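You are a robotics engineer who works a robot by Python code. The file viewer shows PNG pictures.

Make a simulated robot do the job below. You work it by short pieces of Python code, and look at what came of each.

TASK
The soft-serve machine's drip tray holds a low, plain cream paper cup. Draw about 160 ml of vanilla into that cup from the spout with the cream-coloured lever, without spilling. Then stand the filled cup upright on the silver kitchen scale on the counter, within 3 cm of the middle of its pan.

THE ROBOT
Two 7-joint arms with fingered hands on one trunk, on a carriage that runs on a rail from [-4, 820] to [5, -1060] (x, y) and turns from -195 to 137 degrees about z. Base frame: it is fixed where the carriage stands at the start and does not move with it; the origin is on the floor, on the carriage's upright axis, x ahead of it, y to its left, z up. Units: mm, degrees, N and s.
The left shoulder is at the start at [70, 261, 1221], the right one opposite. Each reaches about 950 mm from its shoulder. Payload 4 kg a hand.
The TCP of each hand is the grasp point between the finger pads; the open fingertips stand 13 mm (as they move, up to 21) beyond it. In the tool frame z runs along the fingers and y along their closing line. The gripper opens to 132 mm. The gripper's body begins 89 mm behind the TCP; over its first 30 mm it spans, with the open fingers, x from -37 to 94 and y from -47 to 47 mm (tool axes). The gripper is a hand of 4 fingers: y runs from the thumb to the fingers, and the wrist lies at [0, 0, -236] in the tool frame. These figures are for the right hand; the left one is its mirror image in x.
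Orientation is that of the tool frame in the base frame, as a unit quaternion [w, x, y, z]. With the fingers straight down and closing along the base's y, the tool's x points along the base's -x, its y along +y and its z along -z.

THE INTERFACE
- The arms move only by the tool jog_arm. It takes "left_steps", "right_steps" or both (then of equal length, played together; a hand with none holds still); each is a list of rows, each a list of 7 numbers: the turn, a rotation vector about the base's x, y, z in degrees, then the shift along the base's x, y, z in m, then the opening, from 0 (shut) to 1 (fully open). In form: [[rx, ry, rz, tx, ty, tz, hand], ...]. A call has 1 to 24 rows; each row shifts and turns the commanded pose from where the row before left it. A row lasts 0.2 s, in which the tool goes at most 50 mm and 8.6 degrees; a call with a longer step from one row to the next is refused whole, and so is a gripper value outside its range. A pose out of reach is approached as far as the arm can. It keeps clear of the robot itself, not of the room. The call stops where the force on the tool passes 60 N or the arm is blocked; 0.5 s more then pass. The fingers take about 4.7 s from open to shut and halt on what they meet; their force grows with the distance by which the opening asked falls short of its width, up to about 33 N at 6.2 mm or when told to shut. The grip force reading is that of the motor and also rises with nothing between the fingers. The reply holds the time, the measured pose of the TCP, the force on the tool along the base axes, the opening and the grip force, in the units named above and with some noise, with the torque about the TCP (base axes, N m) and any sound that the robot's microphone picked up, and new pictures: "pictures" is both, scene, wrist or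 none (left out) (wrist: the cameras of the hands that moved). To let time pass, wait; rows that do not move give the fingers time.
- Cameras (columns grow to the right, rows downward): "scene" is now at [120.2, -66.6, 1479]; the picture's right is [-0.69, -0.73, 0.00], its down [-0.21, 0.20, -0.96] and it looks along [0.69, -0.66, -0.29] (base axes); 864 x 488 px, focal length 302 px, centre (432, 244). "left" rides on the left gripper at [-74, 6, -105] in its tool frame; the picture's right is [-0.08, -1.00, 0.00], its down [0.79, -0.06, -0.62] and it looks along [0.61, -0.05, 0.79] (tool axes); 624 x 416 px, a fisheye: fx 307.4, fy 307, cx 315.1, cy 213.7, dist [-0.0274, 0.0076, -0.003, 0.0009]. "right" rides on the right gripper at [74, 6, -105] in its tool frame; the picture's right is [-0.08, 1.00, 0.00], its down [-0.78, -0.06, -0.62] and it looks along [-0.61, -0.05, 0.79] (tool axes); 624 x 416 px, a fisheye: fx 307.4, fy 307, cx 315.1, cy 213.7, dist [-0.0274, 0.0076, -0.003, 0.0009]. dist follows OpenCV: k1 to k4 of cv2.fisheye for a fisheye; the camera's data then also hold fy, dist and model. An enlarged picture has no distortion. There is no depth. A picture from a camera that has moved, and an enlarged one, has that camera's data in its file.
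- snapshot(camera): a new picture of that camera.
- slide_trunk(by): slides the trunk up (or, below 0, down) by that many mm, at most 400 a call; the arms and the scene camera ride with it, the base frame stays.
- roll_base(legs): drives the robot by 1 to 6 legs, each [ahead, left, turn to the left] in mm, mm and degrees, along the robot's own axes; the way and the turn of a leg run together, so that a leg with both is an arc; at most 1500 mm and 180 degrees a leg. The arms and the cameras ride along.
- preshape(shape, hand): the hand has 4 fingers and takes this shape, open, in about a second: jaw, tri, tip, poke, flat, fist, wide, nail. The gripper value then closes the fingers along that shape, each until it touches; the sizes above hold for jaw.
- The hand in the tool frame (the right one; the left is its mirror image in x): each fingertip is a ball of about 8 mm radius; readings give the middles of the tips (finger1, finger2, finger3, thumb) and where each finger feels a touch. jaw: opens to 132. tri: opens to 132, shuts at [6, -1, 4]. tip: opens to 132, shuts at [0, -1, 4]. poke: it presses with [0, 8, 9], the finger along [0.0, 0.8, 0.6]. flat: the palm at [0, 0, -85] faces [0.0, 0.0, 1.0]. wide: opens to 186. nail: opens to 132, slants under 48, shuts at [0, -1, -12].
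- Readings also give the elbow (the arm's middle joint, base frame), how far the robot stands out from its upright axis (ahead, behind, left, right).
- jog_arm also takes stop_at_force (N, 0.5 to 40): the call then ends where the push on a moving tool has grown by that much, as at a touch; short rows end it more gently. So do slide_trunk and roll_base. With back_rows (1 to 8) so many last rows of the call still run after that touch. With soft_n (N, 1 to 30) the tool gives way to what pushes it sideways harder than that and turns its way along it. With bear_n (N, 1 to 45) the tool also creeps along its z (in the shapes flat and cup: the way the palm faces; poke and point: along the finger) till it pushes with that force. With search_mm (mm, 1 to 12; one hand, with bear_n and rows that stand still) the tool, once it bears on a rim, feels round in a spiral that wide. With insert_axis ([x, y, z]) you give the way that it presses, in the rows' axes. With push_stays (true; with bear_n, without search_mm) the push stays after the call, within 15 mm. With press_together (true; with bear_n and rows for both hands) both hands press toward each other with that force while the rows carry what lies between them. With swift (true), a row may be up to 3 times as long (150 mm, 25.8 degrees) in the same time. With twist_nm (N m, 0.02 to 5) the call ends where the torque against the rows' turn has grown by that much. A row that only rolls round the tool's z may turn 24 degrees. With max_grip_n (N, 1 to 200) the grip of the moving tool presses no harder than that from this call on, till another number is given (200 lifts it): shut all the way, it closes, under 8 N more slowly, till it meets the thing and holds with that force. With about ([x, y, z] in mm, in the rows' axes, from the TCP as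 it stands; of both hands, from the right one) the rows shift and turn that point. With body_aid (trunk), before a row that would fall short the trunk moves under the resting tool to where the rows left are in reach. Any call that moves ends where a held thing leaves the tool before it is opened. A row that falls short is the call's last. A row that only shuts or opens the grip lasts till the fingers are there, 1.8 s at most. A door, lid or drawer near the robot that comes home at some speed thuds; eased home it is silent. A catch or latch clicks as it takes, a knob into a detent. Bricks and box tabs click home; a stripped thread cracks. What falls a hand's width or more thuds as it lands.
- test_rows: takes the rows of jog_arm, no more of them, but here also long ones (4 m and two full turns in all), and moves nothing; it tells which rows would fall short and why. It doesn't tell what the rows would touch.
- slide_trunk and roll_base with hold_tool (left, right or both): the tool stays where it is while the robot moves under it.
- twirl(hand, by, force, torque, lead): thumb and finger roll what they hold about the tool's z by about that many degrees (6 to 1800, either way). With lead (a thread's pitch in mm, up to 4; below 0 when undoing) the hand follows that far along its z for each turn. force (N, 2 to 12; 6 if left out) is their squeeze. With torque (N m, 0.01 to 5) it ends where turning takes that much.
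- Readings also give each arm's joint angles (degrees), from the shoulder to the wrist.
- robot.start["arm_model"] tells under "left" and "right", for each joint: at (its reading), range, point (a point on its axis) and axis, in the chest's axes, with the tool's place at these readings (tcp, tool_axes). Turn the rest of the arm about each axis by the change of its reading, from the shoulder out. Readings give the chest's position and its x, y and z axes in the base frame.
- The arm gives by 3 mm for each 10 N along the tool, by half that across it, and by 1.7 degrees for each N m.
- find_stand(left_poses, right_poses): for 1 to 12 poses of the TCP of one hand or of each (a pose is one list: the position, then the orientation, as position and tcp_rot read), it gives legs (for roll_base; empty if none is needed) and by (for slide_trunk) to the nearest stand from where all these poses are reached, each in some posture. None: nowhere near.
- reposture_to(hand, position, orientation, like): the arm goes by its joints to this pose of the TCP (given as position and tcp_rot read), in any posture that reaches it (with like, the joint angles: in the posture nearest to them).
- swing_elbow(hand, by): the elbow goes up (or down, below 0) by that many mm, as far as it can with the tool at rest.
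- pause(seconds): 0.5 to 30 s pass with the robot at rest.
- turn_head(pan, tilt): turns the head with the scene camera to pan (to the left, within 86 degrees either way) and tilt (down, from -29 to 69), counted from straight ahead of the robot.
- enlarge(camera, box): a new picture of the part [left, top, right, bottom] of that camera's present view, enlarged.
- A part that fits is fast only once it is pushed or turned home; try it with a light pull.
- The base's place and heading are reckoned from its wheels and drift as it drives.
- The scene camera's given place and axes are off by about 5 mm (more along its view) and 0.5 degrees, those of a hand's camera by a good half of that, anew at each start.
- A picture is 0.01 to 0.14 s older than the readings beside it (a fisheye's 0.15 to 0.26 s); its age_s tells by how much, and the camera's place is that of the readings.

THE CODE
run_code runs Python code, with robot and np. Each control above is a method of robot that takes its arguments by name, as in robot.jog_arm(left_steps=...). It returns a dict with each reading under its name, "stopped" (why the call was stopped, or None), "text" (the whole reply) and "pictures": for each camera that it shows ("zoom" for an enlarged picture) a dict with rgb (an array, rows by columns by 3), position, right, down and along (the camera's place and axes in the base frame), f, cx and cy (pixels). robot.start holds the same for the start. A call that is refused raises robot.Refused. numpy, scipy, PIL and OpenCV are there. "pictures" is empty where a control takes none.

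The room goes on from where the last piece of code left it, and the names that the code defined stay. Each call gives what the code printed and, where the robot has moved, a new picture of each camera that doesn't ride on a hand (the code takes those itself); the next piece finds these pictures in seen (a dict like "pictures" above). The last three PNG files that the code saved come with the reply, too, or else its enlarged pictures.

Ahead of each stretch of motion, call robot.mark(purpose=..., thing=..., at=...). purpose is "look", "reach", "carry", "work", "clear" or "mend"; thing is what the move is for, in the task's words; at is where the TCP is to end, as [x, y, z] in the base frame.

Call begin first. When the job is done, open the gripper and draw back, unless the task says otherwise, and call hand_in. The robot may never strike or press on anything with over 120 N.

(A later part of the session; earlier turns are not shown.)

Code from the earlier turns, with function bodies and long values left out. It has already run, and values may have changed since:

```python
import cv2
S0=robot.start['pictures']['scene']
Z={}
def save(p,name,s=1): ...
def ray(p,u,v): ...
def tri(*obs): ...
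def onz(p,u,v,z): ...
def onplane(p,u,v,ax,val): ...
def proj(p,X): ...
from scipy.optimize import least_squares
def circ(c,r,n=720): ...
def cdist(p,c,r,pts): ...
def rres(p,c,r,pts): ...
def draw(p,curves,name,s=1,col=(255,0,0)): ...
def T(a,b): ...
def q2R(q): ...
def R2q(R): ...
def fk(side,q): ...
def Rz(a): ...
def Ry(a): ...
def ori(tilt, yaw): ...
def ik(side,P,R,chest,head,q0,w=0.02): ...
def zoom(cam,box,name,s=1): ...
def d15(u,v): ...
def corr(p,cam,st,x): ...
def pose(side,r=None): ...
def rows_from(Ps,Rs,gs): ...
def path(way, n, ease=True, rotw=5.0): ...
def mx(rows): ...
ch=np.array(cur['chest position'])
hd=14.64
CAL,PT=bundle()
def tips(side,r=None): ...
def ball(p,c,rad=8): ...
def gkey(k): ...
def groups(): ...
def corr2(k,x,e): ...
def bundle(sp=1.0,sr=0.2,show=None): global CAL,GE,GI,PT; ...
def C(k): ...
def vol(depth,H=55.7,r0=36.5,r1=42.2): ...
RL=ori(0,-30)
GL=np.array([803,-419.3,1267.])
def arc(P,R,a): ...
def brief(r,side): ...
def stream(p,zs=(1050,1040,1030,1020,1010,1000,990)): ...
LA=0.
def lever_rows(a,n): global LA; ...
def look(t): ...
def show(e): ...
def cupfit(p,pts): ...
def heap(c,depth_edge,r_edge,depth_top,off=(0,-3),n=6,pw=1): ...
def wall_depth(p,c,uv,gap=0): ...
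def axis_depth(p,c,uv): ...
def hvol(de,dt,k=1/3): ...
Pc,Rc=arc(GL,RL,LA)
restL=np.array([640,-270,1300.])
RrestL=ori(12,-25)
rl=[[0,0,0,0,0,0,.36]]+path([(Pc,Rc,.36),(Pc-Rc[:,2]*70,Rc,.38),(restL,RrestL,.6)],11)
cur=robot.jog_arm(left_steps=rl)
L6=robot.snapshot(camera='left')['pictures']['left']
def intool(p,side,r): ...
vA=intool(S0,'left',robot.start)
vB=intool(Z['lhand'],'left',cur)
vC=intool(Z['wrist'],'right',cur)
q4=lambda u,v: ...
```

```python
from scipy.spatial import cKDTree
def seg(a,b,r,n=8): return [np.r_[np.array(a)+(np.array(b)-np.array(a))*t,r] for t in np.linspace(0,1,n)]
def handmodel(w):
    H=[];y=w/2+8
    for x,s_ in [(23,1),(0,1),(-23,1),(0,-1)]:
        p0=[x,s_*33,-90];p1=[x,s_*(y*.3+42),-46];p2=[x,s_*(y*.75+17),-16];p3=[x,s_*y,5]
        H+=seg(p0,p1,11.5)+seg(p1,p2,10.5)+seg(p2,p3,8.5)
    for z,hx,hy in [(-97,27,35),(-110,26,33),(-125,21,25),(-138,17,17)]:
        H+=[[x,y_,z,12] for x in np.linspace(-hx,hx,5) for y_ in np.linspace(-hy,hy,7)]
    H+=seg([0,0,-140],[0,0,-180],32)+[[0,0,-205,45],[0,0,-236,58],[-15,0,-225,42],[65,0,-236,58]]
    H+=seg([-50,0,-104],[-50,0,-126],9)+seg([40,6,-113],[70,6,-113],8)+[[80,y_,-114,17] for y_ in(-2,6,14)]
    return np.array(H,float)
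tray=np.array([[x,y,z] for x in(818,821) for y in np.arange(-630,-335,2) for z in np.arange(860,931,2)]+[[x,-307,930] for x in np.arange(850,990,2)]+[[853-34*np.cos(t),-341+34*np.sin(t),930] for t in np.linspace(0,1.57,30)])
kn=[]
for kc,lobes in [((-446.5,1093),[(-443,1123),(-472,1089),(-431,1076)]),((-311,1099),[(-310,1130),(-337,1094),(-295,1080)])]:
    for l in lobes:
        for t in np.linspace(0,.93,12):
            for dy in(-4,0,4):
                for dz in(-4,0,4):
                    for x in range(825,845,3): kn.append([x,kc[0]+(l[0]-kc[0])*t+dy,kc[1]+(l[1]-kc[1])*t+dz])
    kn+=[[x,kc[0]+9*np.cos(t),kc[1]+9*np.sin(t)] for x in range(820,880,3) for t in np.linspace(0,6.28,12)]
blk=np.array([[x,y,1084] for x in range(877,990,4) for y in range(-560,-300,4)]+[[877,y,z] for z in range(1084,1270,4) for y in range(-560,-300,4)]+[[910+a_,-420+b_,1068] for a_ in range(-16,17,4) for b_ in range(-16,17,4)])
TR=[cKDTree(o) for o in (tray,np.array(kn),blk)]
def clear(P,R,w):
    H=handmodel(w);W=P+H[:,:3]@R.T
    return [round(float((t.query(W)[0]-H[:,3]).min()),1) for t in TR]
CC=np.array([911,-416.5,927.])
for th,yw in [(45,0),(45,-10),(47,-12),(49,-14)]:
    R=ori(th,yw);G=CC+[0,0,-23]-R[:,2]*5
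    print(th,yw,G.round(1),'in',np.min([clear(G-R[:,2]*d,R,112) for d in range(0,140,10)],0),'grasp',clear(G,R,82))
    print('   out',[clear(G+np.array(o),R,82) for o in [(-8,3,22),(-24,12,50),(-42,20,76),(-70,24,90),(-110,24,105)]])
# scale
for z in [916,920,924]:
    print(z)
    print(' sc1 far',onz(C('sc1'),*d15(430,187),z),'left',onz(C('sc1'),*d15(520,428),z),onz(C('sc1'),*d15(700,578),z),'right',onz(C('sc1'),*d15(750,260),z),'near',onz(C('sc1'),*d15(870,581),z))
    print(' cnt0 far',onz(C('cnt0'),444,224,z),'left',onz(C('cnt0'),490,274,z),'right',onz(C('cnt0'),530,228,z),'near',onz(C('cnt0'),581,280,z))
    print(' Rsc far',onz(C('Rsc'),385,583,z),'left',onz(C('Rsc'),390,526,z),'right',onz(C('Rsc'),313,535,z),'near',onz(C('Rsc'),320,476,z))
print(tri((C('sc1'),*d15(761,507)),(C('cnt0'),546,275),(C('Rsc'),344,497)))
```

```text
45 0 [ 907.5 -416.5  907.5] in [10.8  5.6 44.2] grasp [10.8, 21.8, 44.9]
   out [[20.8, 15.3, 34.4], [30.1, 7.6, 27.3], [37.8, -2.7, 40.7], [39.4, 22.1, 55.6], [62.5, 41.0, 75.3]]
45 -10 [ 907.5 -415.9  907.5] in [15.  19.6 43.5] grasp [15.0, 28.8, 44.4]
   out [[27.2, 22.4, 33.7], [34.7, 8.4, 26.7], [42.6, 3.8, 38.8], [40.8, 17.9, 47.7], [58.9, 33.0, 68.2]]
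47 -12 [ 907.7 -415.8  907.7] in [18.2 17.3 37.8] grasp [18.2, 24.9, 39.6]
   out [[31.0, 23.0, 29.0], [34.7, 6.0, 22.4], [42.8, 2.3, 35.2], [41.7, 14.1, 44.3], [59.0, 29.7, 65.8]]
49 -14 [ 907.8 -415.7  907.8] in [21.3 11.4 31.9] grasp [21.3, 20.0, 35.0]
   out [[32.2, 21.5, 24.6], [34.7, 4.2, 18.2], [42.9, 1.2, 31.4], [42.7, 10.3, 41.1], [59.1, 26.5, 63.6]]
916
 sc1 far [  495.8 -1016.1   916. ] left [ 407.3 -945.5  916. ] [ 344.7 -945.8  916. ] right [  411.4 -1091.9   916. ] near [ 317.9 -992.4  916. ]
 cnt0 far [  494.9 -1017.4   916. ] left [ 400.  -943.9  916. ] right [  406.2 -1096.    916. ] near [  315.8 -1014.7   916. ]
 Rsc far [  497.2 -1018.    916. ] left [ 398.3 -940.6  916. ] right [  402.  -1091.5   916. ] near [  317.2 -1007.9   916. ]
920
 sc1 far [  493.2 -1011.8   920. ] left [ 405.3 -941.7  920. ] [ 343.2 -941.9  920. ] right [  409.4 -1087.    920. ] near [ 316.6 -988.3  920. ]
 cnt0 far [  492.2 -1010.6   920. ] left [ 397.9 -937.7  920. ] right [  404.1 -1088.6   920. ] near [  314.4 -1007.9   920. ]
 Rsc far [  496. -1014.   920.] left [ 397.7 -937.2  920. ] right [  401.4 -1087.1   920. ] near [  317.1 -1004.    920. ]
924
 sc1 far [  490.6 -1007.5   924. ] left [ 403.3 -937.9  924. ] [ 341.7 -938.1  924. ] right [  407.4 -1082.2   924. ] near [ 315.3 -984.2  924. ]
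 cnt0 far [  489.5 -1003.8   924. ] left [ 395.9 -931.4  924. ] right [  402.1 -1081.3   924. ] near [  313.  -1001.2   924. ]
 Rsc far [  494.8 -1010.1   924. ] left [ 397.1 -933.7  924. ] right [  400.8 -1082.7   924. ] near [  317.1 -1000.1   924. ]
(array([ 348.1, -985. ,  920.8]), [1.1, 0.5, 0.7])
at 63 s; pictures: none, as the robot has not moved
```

```python
cupw=np.vstack([circ([0,0,-d],44-7*d/61,90) for d in range(0,62,4)]+[circ([0,0,-61],r_,90) for r_ in (37,30,20,10)])
OUT=[(-7,5,20),(-22,18,50),(-42,29,75),(-70,32,88),(-115,26,104)]
for th,yw in [(42,-12),(43,-14),(42,-16)]:
    R=ori(th,yw);G=CC+[0,0,-23]-R[:,2]*5
    print(th,yw,G.round(1),'in',np.min([clear(G-R[:,2]*d,R,112) for d in range(0,140,10)],0),'grasp',clear(G,R,82),ik('right',G,R,ch,hd,[75,25,-96,65,33,-54,-10]))
    print('   out',[clear(G+np.array(o),R,82) for o in OUT])
print([TR[0].query(CC+cupw+np.array(o))[0].min().round(1) for o in OUT])
RC=ori(42.5,-14);GC=CC+[0,0,-23]-RC[:,2]*5;preC=GC-RC[:,2]*115
RS=ori(42.5,-14);
P0,R0_=pose('right')
way=[P0,preC,GC,GC+OUT[2],GC+OUT[4],[735,-480,1075],[670,-680,1110],[570,-880,1095],[430,-1005,1020],[409,-1012,962]]
print(robot.test_rows(right_steps=rows_from(way,[R0_]+[RC]*9,[1]*10))['text'])
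q=np.array(cur['right_joint angles'])
for P in way[1:]:
    q,e_,el=ik('right',P,RC,ch,hd,q);print(np.round(P),q,e_,el)
```

```text
42 -12 [ 907.4 -415.7  907.3] in [10.2 27.  50.7] grasp [10.2, 39.9, 50.7] (array([ 74.,  19., -96.,  60.,  31., -63.,  -1.]), 0.0, array([ 496., -616., 1118.]))
   out [[23.7, 29.6, 40.9], [28.2, 15.3, 30.8], [34.9, 9.9, 41.9], [39.0, 21.8, 50.1], [58.1, 37.9, 72.6]]
43 -14 [ 907.5 -415.6  907.4] in [11.8 28.1 48. ] grasp [11.8, 36.4, 48.2] (array([ 74.,  18., -96.,  58.,  33., -64.,  -1.]), 0.0, array([ 496., -607., 1120.]))
   out [[26.3, 30.2, 38.4], [27.9, 15.0, 28.5], [34.9, 6.6, 39.6], [39.7, 19.4, 47.7], [57.7, 35.6, 70.7]]
42 -16 [ 907.4 -415.5  907.3] in [10.2 32.5 50. ] grasp [10.2, 36.0, 50.1] (array([ 74.,  17., -96.,  57.,  32., -66.,   1.]), 0.0, array([ 495., -601., 1118.]))
   out [[25.5, 33.0, 40.3], [27.2, 18.2, 30.2], [34.7, 7.6, 39.6], [40.1, 19.5, 47.0], [56.7, 34.9, 69.6]]
[np.float64(40.7), np.float64(29.2), np.float64(15.6), np.float64(24.0), np.float64(40.0)]
every row is in reach
right fingertips at the last pose, as now bent (base frame): [[416.0, -936.0, 941.0], [431.0, -940.0, 958.0], [446.0, -944.0, 975.0], [394.0, -1084.0, 959.0]]
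[ 825. -395.  985.] [ 80.  26. -95.  86.  34. -83.   7.] 0.0 [ 502. -657. 1158.]
[ 907. -416.  907.] [ 76.  18. -99.  58.  34. -64.   1.] 0.0 [ 498. -608. 1125.]
[ 865. -387.  982.] [ 81.  21. -96.  74.  36. -77.   3.] 0.0 [ 505. -627. 1162.]
[ 792. -390. 1011.] [ 82.  28. -94.  94.  35. -89.  10.] 0.0 [ 503. -667. 1171.]
[ 735 -480 1075] [ 86.  44. -91. 116.  39. -97.   9.] 0.0 [ 476. -766. 1199.]
[ 670 -680 1110] [ 88.  78. -88. 136.  43. -88.  -3.] 0.0 [ 332. -931. 1218.]
[ 570 -880 1095] [ 90. 116. -92. 140.  47. -63. -26.] 0.0 [  93. -984. 1219.]
[  430 -1005  1020] [  87.  144. -104.  136.   52.  -36.  -51.] 0.0 [ -76. -921. 1227.]
[  409 -1012   962] [  94.  147. -116.  133.   45.  -32.  -54.] 0.0 [ -90. -909. 1188.]
at 63 s; pictures: scene
```

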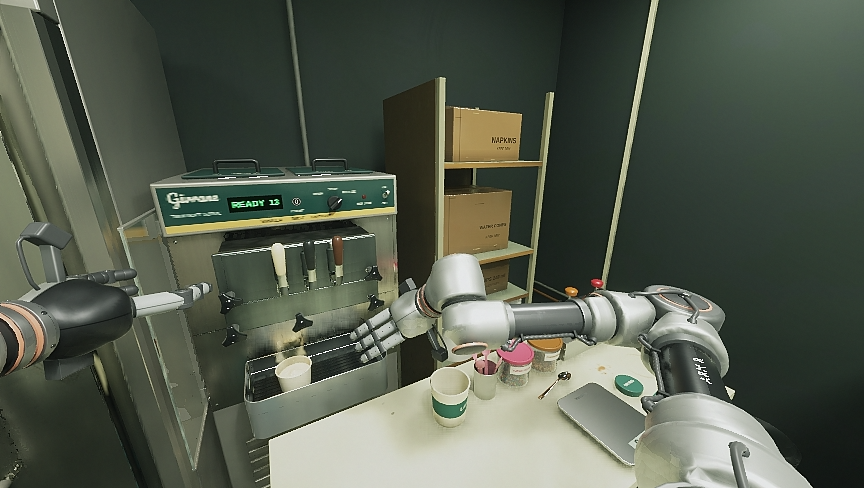

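```python
RC=ori(42.5,-12);GC=CC+[0,0,-23]-RC[:,2]*5;preC=GC-RC[:,2]*100
rr=path([(*pose('right'),1),(preC-RC[:,2]*45+[0,-12,0],ori(42.5,-9),.9),(preC,RC,.88)],14)
print(mx(rr),robot.test_rows(right_steps=rr)['text'])
robot.mark(purpose='reach',thing='cream paper cup',at=GC.tolist())
cur=robot.jog_arm(right_steps=rr);print(cur['text'])
R7=robot.snapshot(camera='right')['pictures']['right'];save(R7,'R7.png',2)
u,v=proj(R7,CC)[0];print(u,v)
zoom('right',[u-110,max(v-110,0),u+110,v+110],'Rcup7',1.5)
```

```text
(np.float64(2.6), np.float64(32.5)) every row is in reach
right fingertips at the last pose, as now bent (base frame): [[840.0, -325.0, 954.0], [855.0, -328.0, 971.0], [870.0, -331.0, 988.0], [823.0, -473.0, 972.0]]
time: 66.7
left_position: [639.7, -271.8, 1301.0]
left_tcp_rot: [0.617, 0.168, 0.757, -0.138]
left_wrist_force: [-0.3, -0.3, 0.0]
left_wrist_torque: [-0.01, -0.03, 0.01]
left_opening: 78.0
left_finger_force: 0.0
left_shape: jaw
left_fingertips: [[-23.5, 46.3, 4.9], [-0.3, 47.3, 4.6], [23.1, 46.6, 4.9], [0.3, -48.8, 3.8]]
left_joint angles: [116.6, 28.4, -93.5, 103.4, -131.2, 38.3, -21.2]
left_elbow: [264.1, 111.6, 1371.4]
right_position: [838.8, -399.3, 975.2]
right_tcp_rot: [0.4, 0.096, 0.91, -0.043]
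right_wrist_force: [0.3, -0.5, 0.0]
right_wrist_torque: [0.0, 0.02, -0.01]
right_opening: 116.7
right_finger_force: 0.0
right_shape: jaw
right_fingertips: [[23.1, 66.5, 5.7], [-0.4, 66.2, 5.8], [-22.5, 65.8, 5.5], [-0.1, -67.9, 3.2]]
right_joint angles: [78.3, 26.2, -93.9, 83.3, 32.1, -79.6, 4.1]
right_elbow: [498.9, -657.0, 1151.1]
right joints allow a turn about the tool's z of: [220.0, -200.0]
trunk travel left (down, up): [-699.0, 241.0]
robot x, y, heading: [1.1, -377.8, 14.6]
stands out: [865.0, 339.0, 1395.0, 894.0]
chest position: [1.3, -379.1, 1221.5]
chest axes: [[0.9676, 0.2527, 0.0], [-0.2527, 0.9676, 0.0001], [0.0, -0.0001, 1.0]]
head pan, tilt: [-43.5, 16.9]
314.9051291403566 145.62044589682586
at 67 s; pictures: scene, R7.png, Rcup7.png
```

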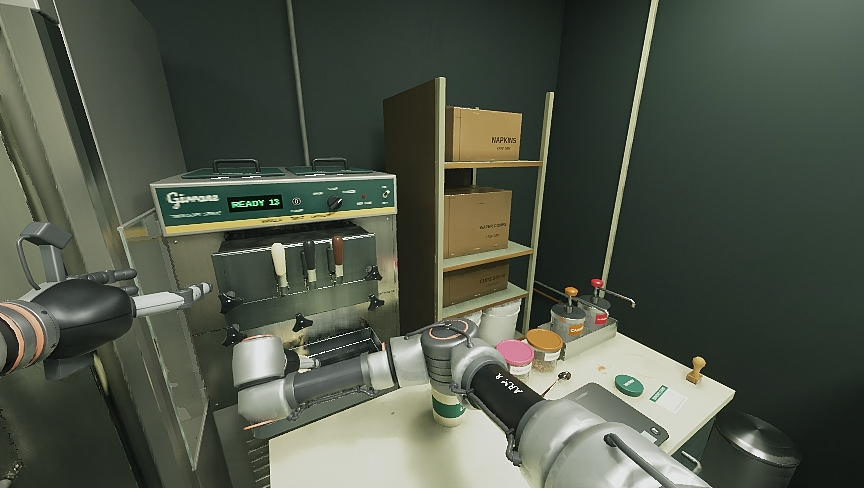

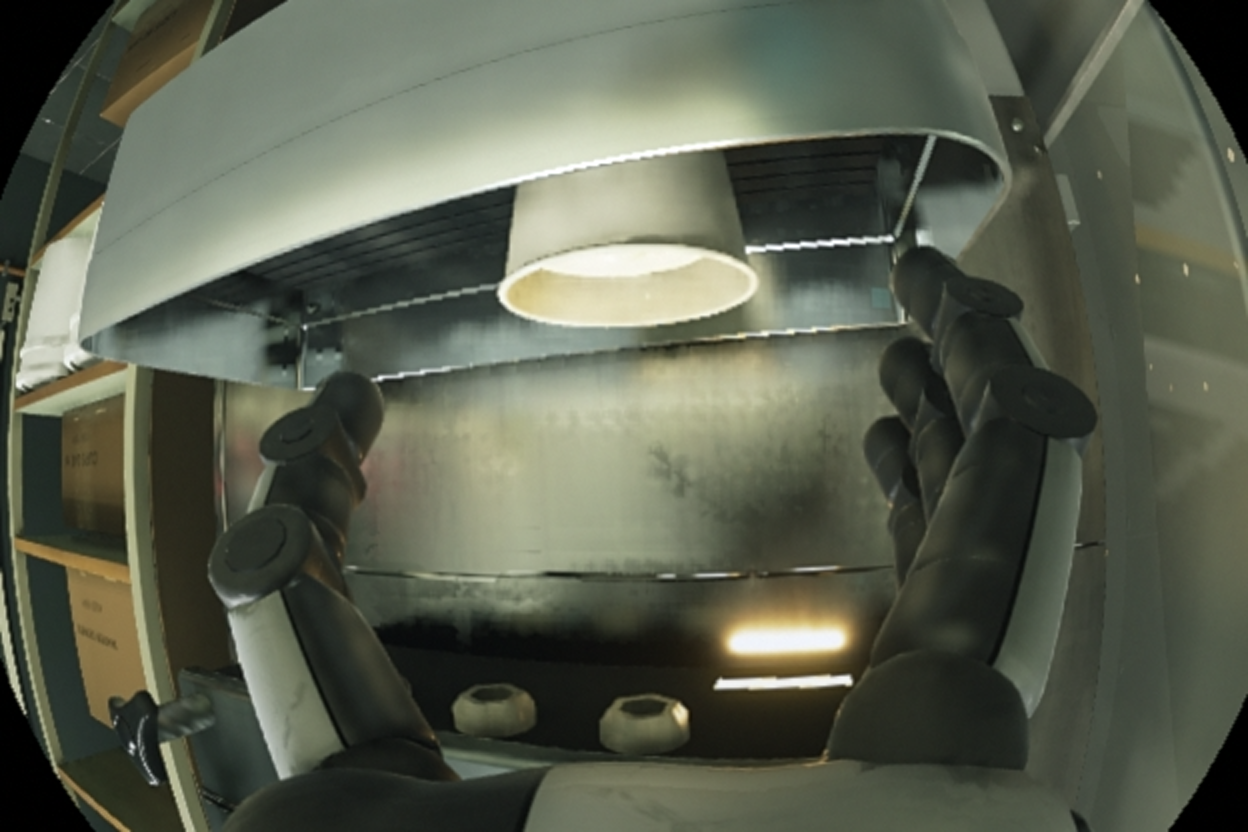

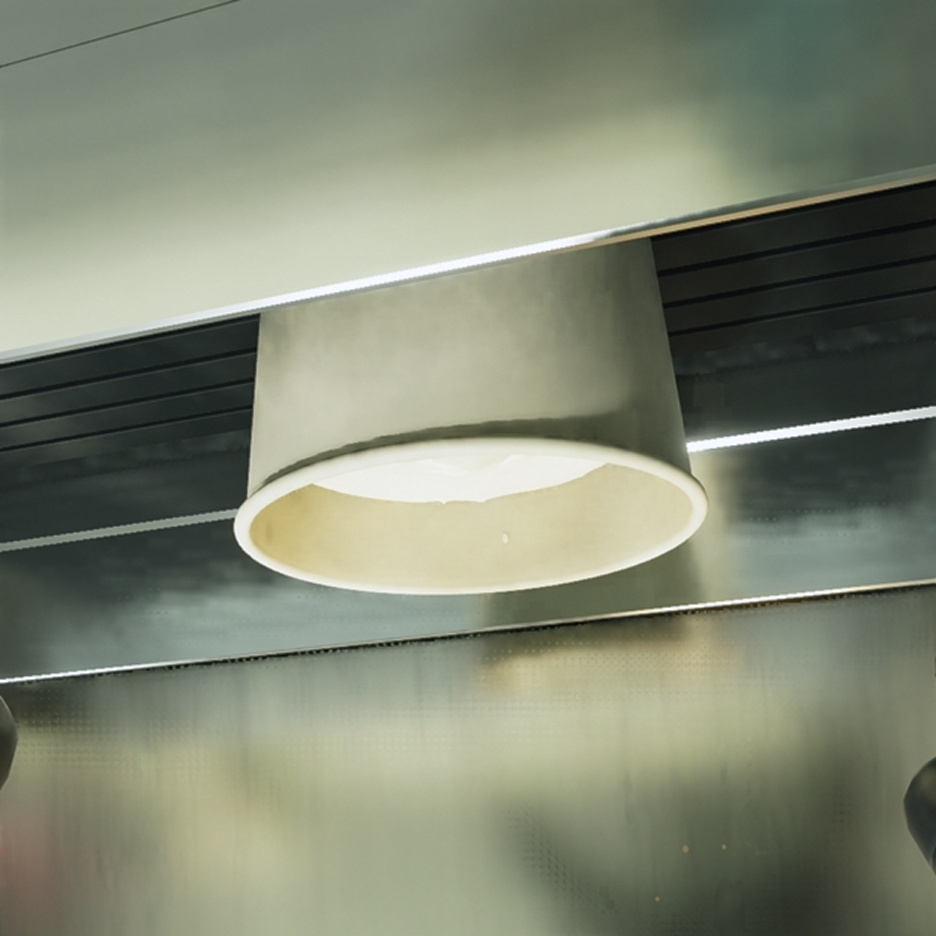

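```python
def torus_res(p,c,pts,Rm=43.9,rt=1.5):
    ring=circ(c,Rm,1500);out=[]
    for uv in pts:
        o,d=ray(p,*uv);X=o+d*(c[2]-o[2])/d[2]
        out.append(np.sign(np.hypot(*(X-c)[:2])-Rm)*np.linalg.norm(np.cross(ring-o,d),axis=1).min()-rt)
    return np.array(out)
pts7=[d15(*p) for p in [(233,528),(709,505),(500,438),(450,595),(330,456),(600,577),(300,579),(640,457),(270,482),(680,541)]]
for nm,p in [('raw',Z['Rcup7']),('corr',corr(Z['Rcup7'],'right',1,CAL))]:
    f=least_squares(lambda x:torus_res(p,x,pts7),CC,diff_step=1e-4);print(nm,f.x.round(1),f.fun.round(1))
    print(' tray rim',[onplane(p,*d15(*uv),0,820) for uv in [(30,352),(450,267),(900,177)]], 'back',onplane(p,*d15(600,619),0,992))
    print(' level',[wall_depth(p,f.x,d15(*uv)) for uv in [(330,489),(400,501),(530,493),(590,472)]])
zoom('scene',[550,365,690,470],'sc7',1.5)
L7=robot.snapshot(camera='left')['pictures']['left'];save(L7,'L7.png',2)
```

```text
raw [ 915.8 -418.2  926.1] [ 0.   0.4 -0.3 -0.1  0.5  0.3 -0.5 -0.9  0.2 -0.3]
 tray rim [array([ 820. , -445.6,  928. ]), array([ 820. , -394.5,  928. ]), array([ 820. , -350.2,  928. ])] back [ 992.  -404.   929.6]
 level [19.7, 19.7, 19.9, 21.0]
corr [ 915.5 -416.7  927.8] [-0.   0.4 -0.2 -0.   0.5  0.4 -0.4 -0.8  0.2 -0.4]
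 tray rim [array([ 820. , -444.2,  929.4]), array([ 820. , -392.9,  929.4]), array([ 820. , -348.6,  929.5])] back [ 992.  -402.7  931.3]
 level [19.6, 19.6, 19.8, 21.0]
at 67 s; pictures: sc7.png, L7.png
```

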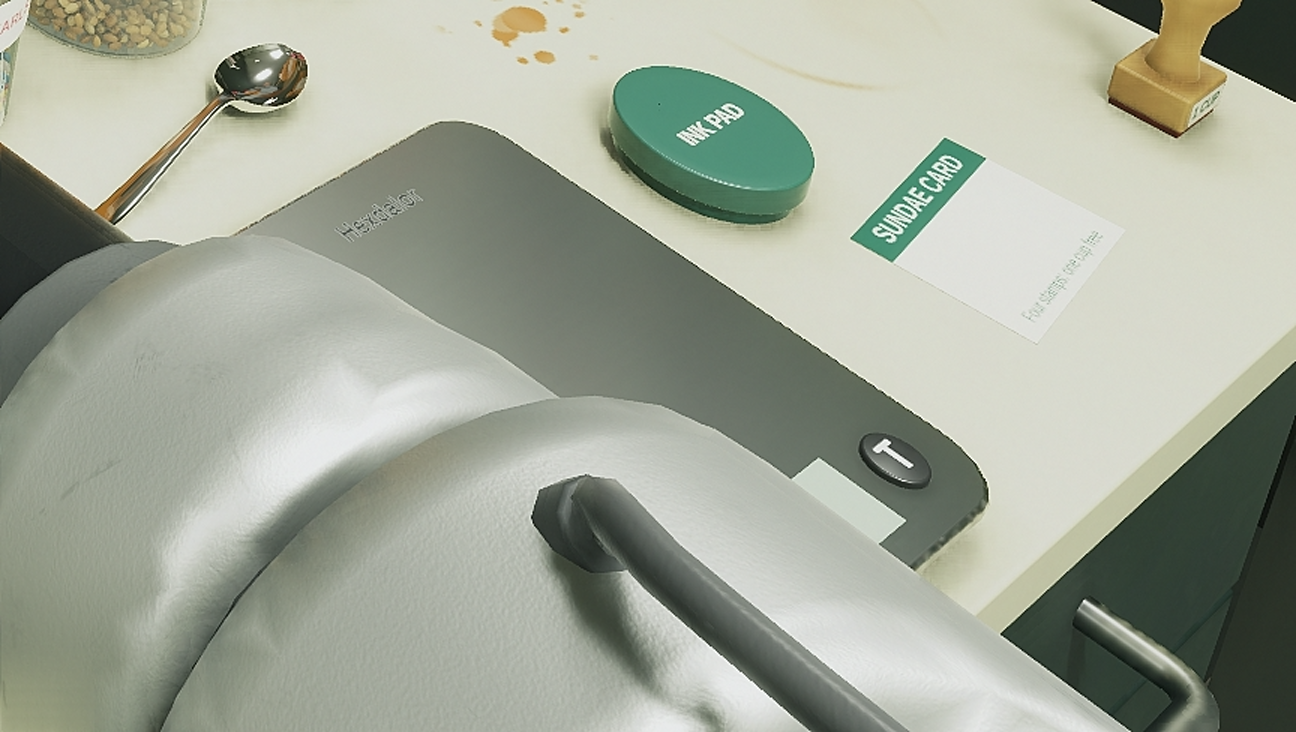

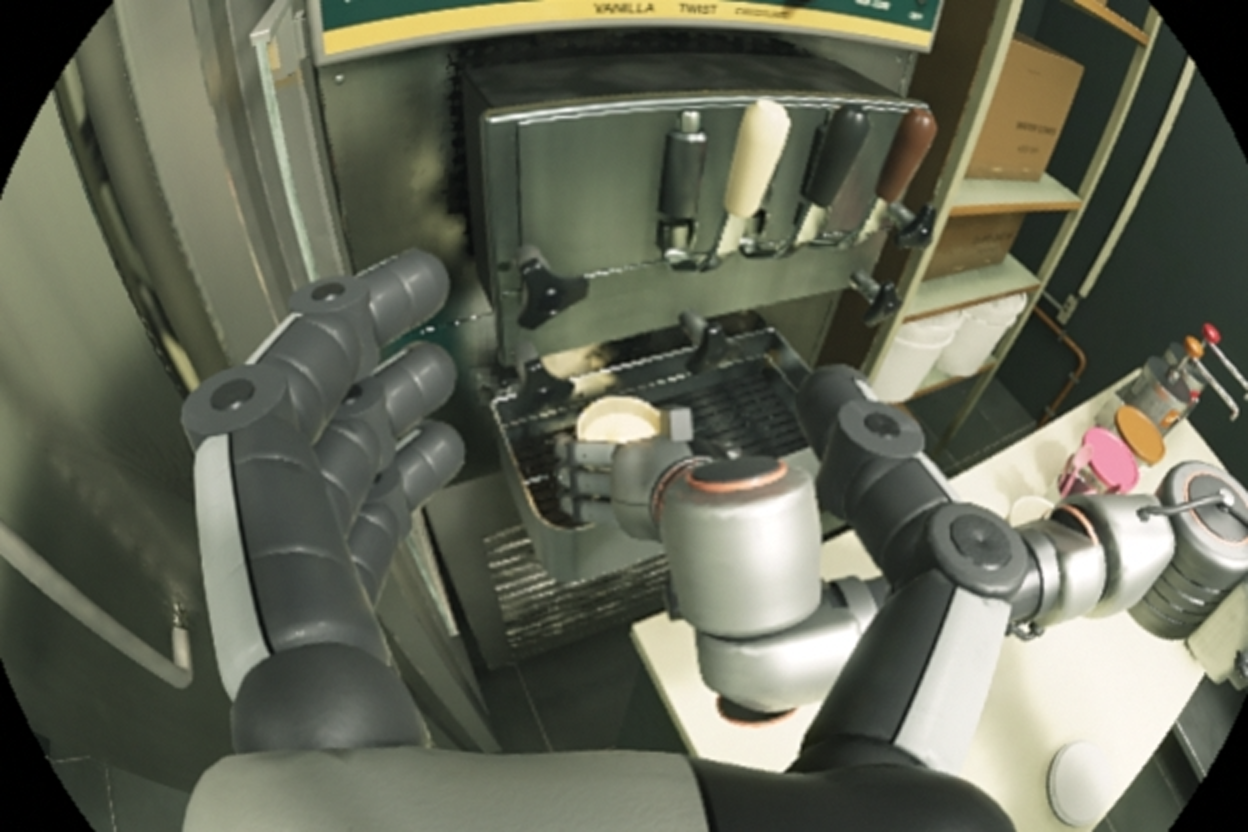

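```python
CC=np.array([913,-416.8,927.]);GC=CC+[0,0,-23.5]-RC[:,2]*4.5+RC[:,1]*0.5
rr=path([(*pose('right'),.88),(GC,RC,.8)],9)
robot.mark(purpose='reach',thing='cream paper cup',at=GC.tolist())
cur=robot.jog_arm(right_steps=rr);brief(cur,'right')
if cur['stopped'] is None and np.linalg.norm(cur['right_wrist_force'])<3:
    cur=robot.jog_arm(right_steps=[[0,0,0,0,0,0,0]]*3,max_grip_n=6);print(cur['text'])
R8=robot.snapshot(camera='right')['pictures']['right'];save(R8,'R8.png',2)
zoom('left',[255,150,405,280],'L8',1.5)
```

```text
t 69.0 None P [906.6, -415.7, 905.9] F [0.0, -1.1, -0.5] M [-0.03, -0.04, 0.01] open 106.7 grip 0.1 {}
time: 71.5
left_position: [639.7, -271.6, 1301.0]
left_tcp_rot: [0.617, 0.166, 0.757, -0.137]
left_wrist_force: [0.0, 1.0, -0.2]
left_mean force: [0.05, 0.03, -0.02]
left_wrist_torque: [0.03, 0.04, 0.0]
left_opening: 78.0
left_finger_force: 0.1
left_shape: jaw
left_fingertips: [[-23.5, 46.3, 4.9], [-0.3, 47.3, 4.6], [23.1, 46.6, 4.9], [0.3, -48.8, 3.8]]
left_joint angles: [116.6, 28.4, -93.5, 103.4, -131.2, 38.3, -21.2]
left_elbow: [264.1, 111.6, 1371.4]
right_position: [906.6, -415.8, 906.0]
right_tcp_rot: [0.4, 0.096, 0.91, -0.043]
right_wrist_force: [-0.5, -0.6, -0.5]
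right_mean force: [-0.05, -0.1, 0.04]
right_wrist_torque: [0.04, -0.03, 0.02]
right_opening: 70.4
right_finger_force: 6.2
right_shape: jaw
right_fingertips: [[23.7, 38.7, 4.3], [-0.7, 43.5, 5.4], [-21.9, 40.4, 4.4], [0.0, -46.9, 3.3]]
right_touch: [[21.6, 33.8, 7.3], [-1.5, 35.9, 4.2], [-22.2, 35.0, 3.8], [0.3, -39.7, 1.0]]
right_joint angles: [73.9, 18.9, -95.5, 59.0, 31.8, -63.1, -1.4]
right_elbow: [494.6, -613.7, 1120.0]
right joints allow a turn about the tool's z of: [210.0, -190.0]
trunk travel left (down, up): [-699.0, 241.0]
robot x, y, heading: [1.1, -377.8, 14.6]
stands out: [916.0, 339.0, 1395.0, 894.0]
chest position: [1.3, -379.0, 1221.4]
chest axes: [[0.9675, 0.2527, 0.0], [-0.2527, 0.9675, 0.0], [0.0, 0.0, 1.0]]
head pan, tilt: [-43.5, 16.9]
at 72 s; pictures: scene, R8.png, L8.png
```

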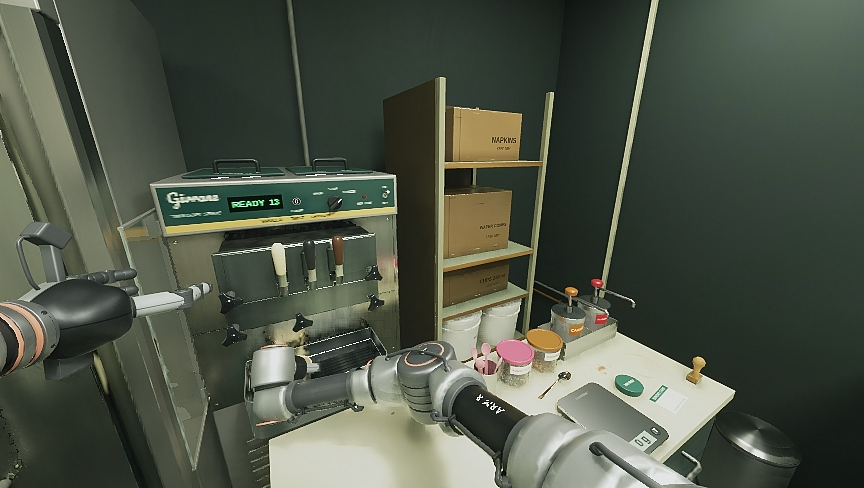

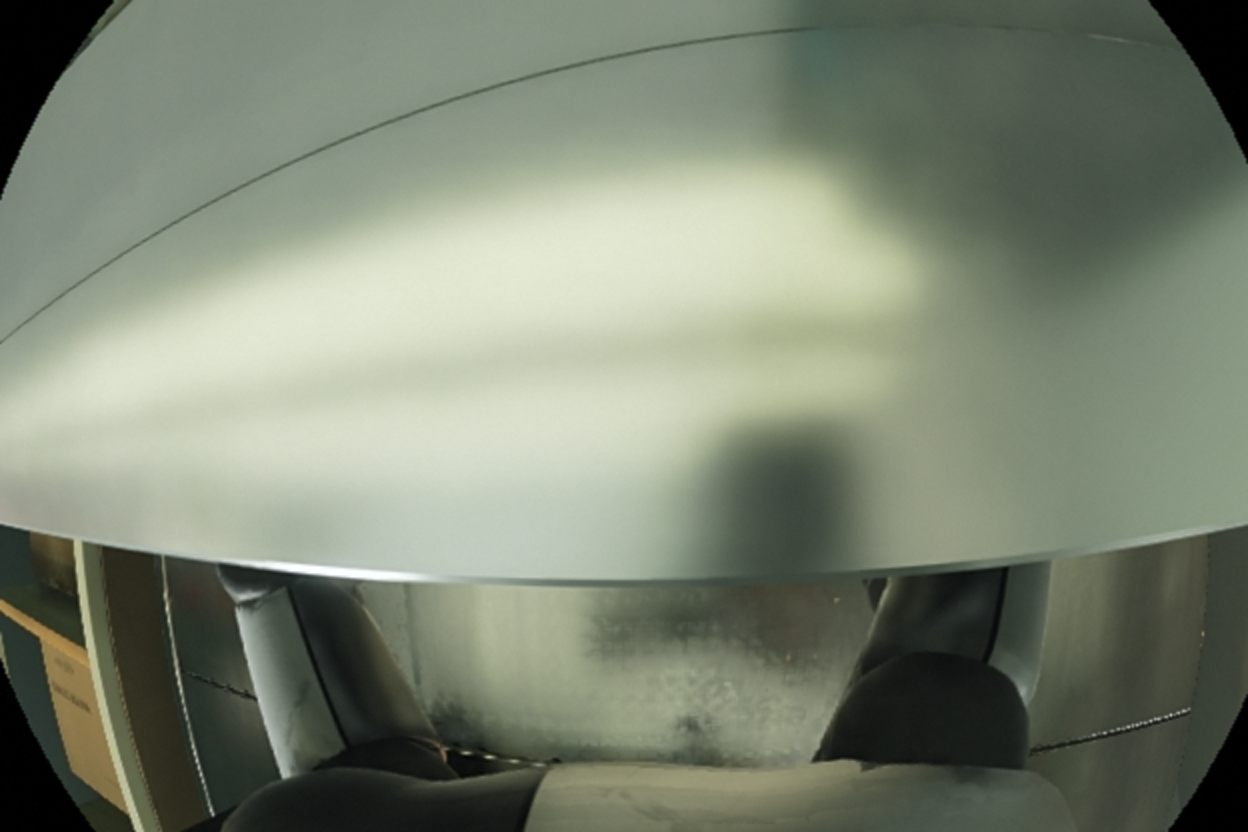

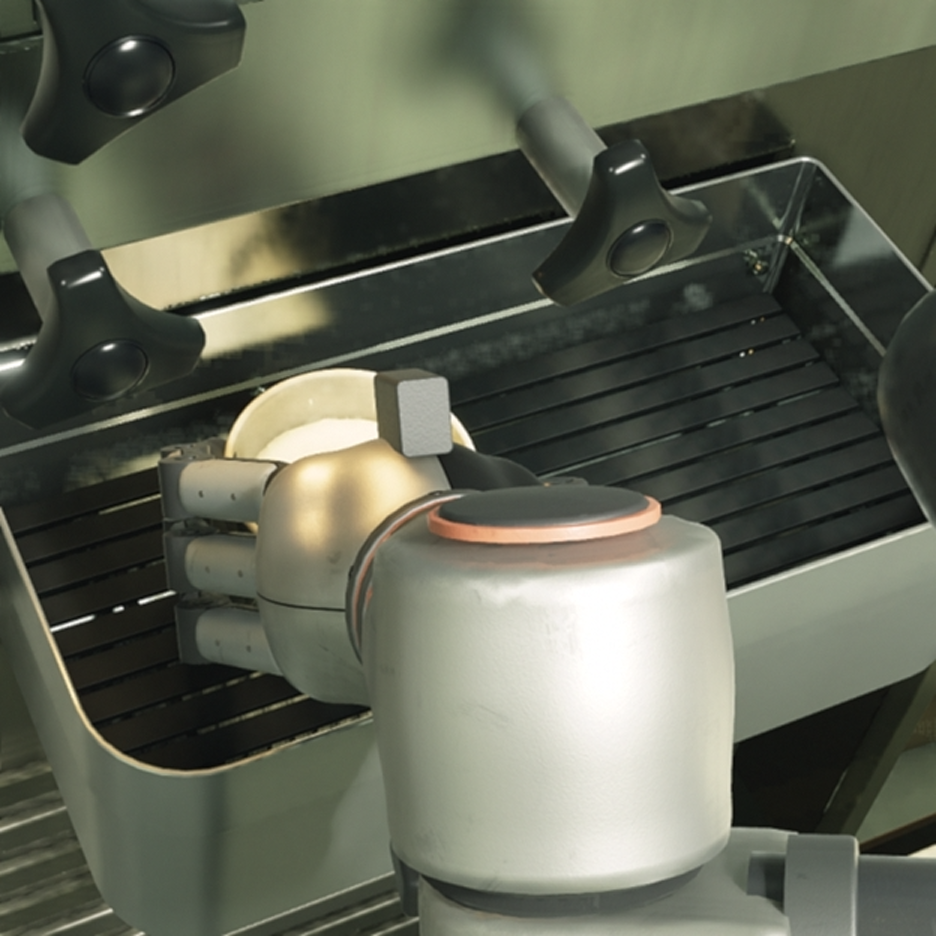

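```python
p=Z['L8']
# re-render the earlier fisheye picture into the same zoom view
uu,vv=np.meshgrid(np.arange(624),np.arange(624))
D=p['along']+((uu-p['cx'])/p['f'])[...,None]*p['right']+((vv-p['cy'])/p['f'])[...,None]*p['down']
m=proj(L6,L6['position']+500*D.reshape(-1,3)).reshape(624,624,2).astype(np.float32)
old=cv2.remap(L6['rgb'],m[...,0],m[...,1],cv2.INTER_CUBIC)
sl=(slice(220,460),slice(90,400))
save(np.hstack([old[sl],p['rgb'][sl],(old[sl]//2+p['rgb'][sl]//2)]),'cmp.png',2)
zoom('scene',[270,335,345,395],'S8',1.5)
```

```text
at 72 s; pictures: cmp.png, S8.png
```

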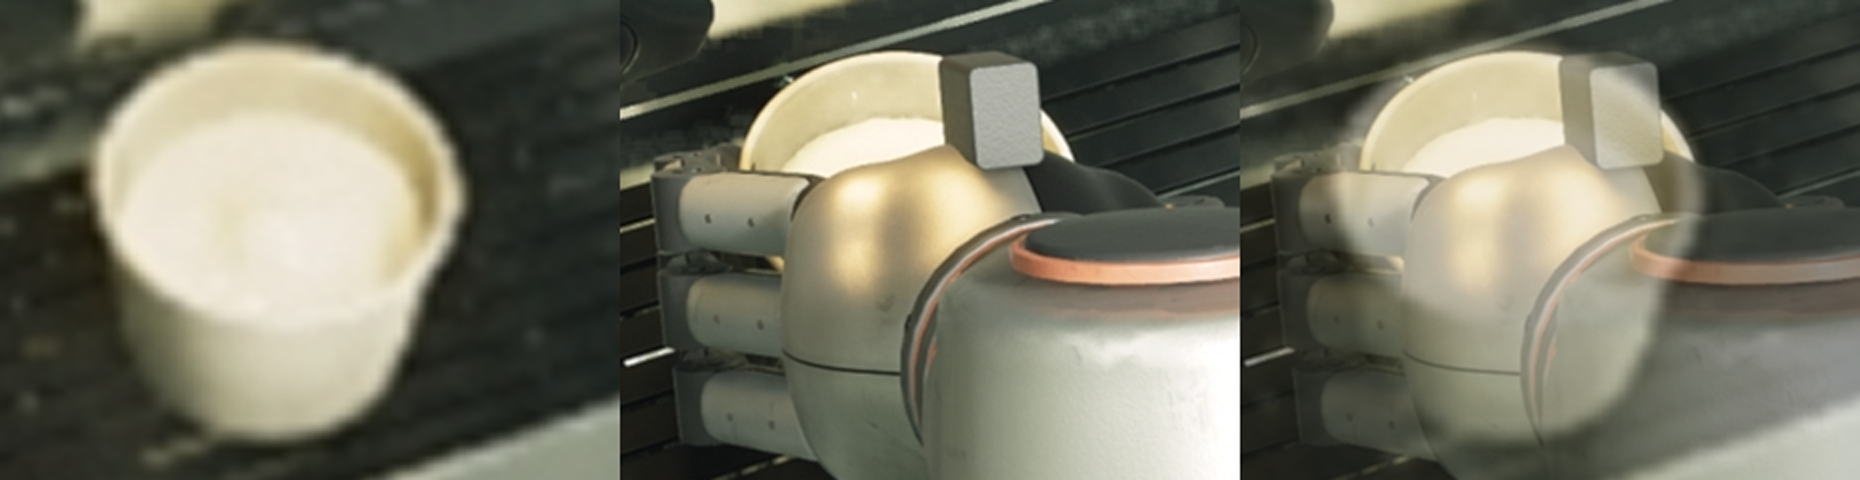

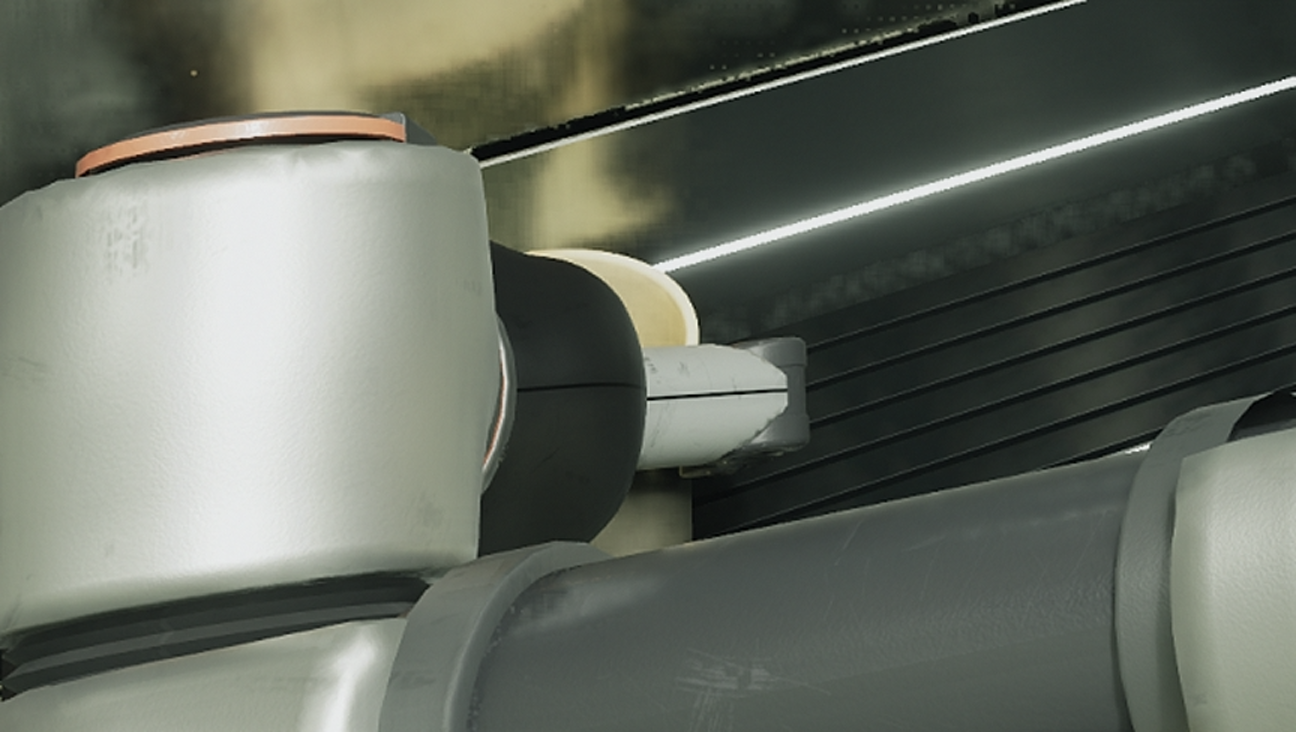

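```python
way=[(GC,RC,0)]+[(GC+np.array(o),RC,0) for o in OUT]
rr=path(way,15);print(mx(rr),robot.test_rows(right_steps=rr)['text'])
PSC=np.array([408,-1012,960.])
robot.mark(purpose='carry',thing='filled cup',at=PSC.tolist())
cur=robot.jog_arm(right_steps=rr,max_grip_n=5);brief(cur,'right');print(cur['right_fingertips'])
CMD=(GC+np.array(OUT[-1]),RC)
R9=robot.snapshot(camera='right')['pictures']['right']
off=np.array(cur['right_position'])-np.array([906.6,-415.8,906])
draw(corr(R9,'right',1,CAL),[circ(CC+off,45.2,80),circ(CC+off-[0,0,61],37,80)],'R9.png',2)
zoom('left',[235,150,405,300],'L9',1.5)
```

```text
(np.float64(0.0), np.float64(13.7)) every row is in reach
right fingertips at the last pose, as now bent (base frame): [[790.0, -349.0, 989.0], [805.0, -348.0, 1007.0], [820.0, -353.0, 1024.0], [785.0, -436.0, 1008.0]]
t 74.8 None P [793.0, -388.5, 1008.9] F [-0.5, -1.1, -1.7] M [-0.01, 0.02, -0.01] open 63.7 grip 5.6 {'right_touch': [[21.2, 30.3, 6.9], [-0.9, 32.7, 5.0], [-21.2, 31.4, 2.8], [0.6, -35.9, 2.9]]}
[[23.9, 36.6, 4.8], [-0.2, 40.9, 6.0], [-22.5, 39.0, 4.4], [0.2, -43.8, 2.8]]
at 75 s; pictures: scene, R9.png, L9.png
```

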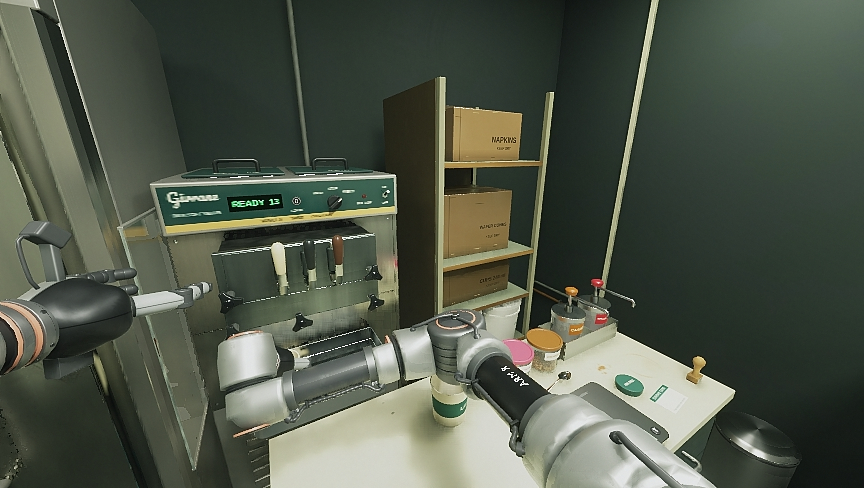

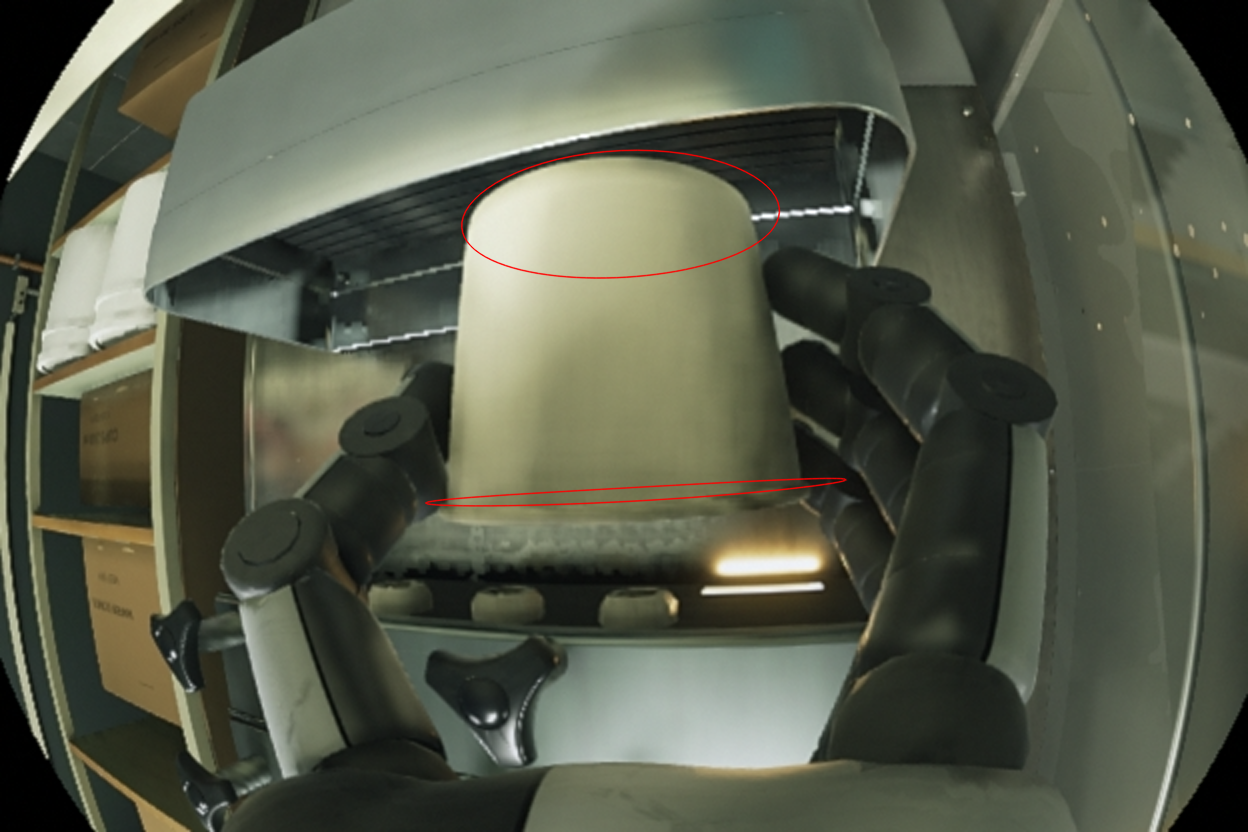

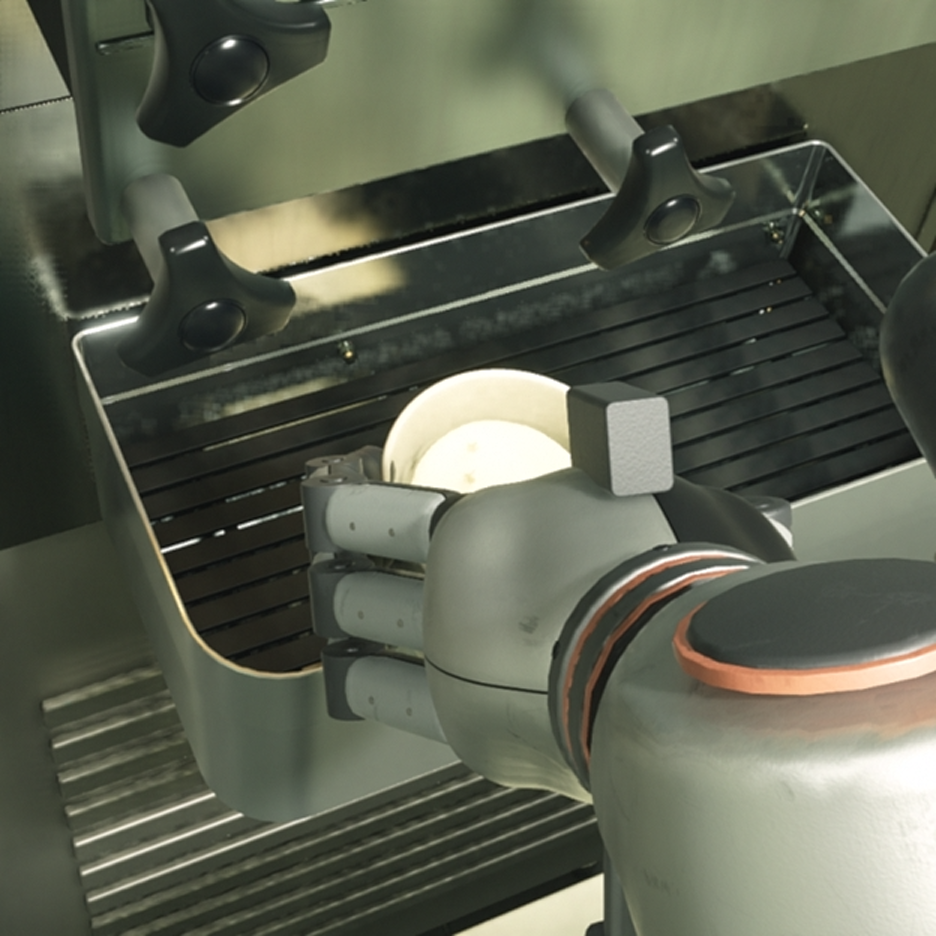

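```python
for i in range(2):
    cur=robot.pause(seconds=0.5);brief(cur,'right');print(cur['right_fingertips'])
```

```text
t 75.3 None P [793.3, -388.4, 1008.8] F [-0.1, -0.3, -1.6] M [-0.04, 0.02, -0.01] open 63.7 grip 5.0 {'left_mean force': [-0.22, 0.36, 0.31], 'right_mean force': [-0.12, 0.25, -0.96], 'right_touch': [[20.7, 30.0, 6.6], [-1.0, 33.6, 5.2], [-21.9, 32.3, 3.3], [0.4, -36.4, 3.3]]}
[[23.9, 36.6, 4.8], [-0.2, 40.9, 6.0], [-22.8, 38.2, 5.1], [0.2, -43.8, 2.8]]
t 75.8 None P [793.3, -388.3, 1008.8] F [-0.1, 0.3, -1.2] M [0.03, -0.01, -0.01] open 63.7 grip 4.9 {'left_mean force': [-0.05, 0.37, 0.34], 'right_mean force': [-0.49, -0.2, -1.53], 'right_touch': [[21.2, 29.0, 7.3], [-0.8, 33.1, 4.8], [-22.2, 32.3, 2.9], [0.1, -36.1, 2.6]]}
[[23.1, 36.3, 4.9], [-0.2, 40.9, 6.0], [-22.8, 38.2, 5.1], [0.0, -42.9, 2.8]]
at 76 s; pictures: scene
```

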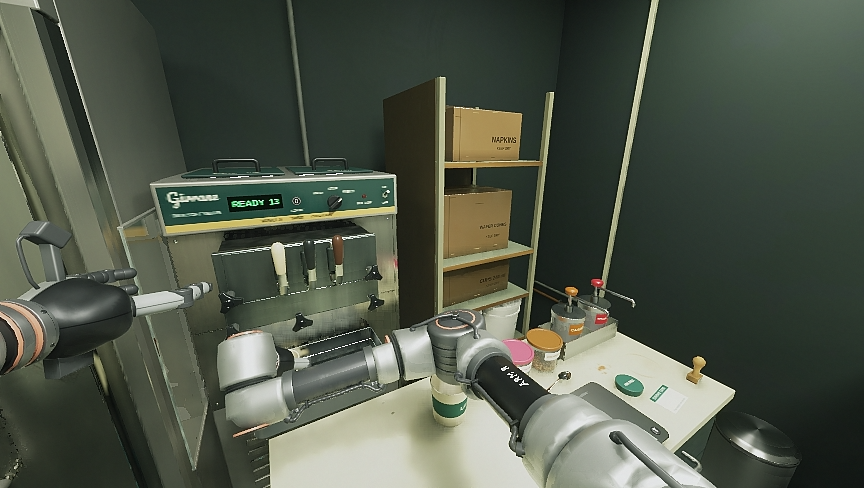

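```python
print('table leg',onz(C('Rsc'),296,369,0),'table edge',onz(C('Rsc'),0,320,850),onz(C('Rsc'),20,0,200))
RS=ori(42.5,-10)
PSC=np.array([406,-1010.5,960.])
way=[(*CMD,0),([738,-475,1072],RC,0),([675,-680,1110],RC,0),([565,-885,1097],ori(42.5,-11),0),([435,-995,1035],RS,0),(PSC+[0,0,30],RS,0)]
rr=path(way,24);print(mx(rr),robot.test_rows(right_steps=rr)['text'])
print(robot.test_rows(right_steps=rows_from([np.array(w[0]) for w in way]+[PSC,PSC-RS[:,2]*110+[0,0,30]],[w[1] for w in way]+[RS,RS],[0]*8))['text'])
q=np.array(cur['right_joint angles'])
for P,R,_ in way[1:]+[(PSC,RS,0),(PSC-RS[:,2]*110+[0,0,30],RS,0)]:
    q,e_,el=ik('right',P,R,ch,hd,q);print(np.round(P),q,e_,el)
```

```text
table leg [   26.4 -1734.3     0. ] table edge [  101.2 -1390.8   850. ] [ -475.9 -1677.3   200. ]
(np.float64(0.2), np.float64(39.3)) every row is in reach
right fingertips at the last pose, as now bent (base frame): [[398.0, -973.0, 969.0], [415.0, -972.0, 986.0], [429.0, -976.0, 1003.0], [398.0, -1053.0, 988.0]]
every row is in reach
right fingertips at the last pose, as now bent (base frame): [[318.0, -959.0, 1044.0], [335.0, -958.0, 1060.0], [349.0, -962.0, 1078.0], [318.0, -1039.0, 1062.0]]
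[ 738 -475 1072] [ 84.  43. -89. 116.  38. -96.   7.] 0.0 [ 476. -766. 1191.]
[ 675 -680 1110] [ 86.  78. -85. 135.  43. -86.  -5.] 0.0 [ 330. -933. 1216.]
[ 565 -885 1097] [ 89. 118. -90. 140.  50. -59. -31.] 0.0 [  79. -982. 1224.]
[ 435 -995 1035] [  86.  144. -100.  137.   60.  -36.  -58.] 0.0 [ -75. -921. 1235.]
[  406. -1010.   990.] [  88.  147. -109.  134.   57.  -29.  -63.] 0.0 [ -93. -908. 1222.]
[  406. -1010.   960.] [  92.  147. -114.  133.   52.  -29.  -63.] 0.0 [ -92. -908. 1196.]
[ 326. -996. 1064.] [ -20.  147. -101.  142.   98.   72.  -74.] 0.1 [ 289. -810. 1499.]
at 76 s; pictures: scene
```

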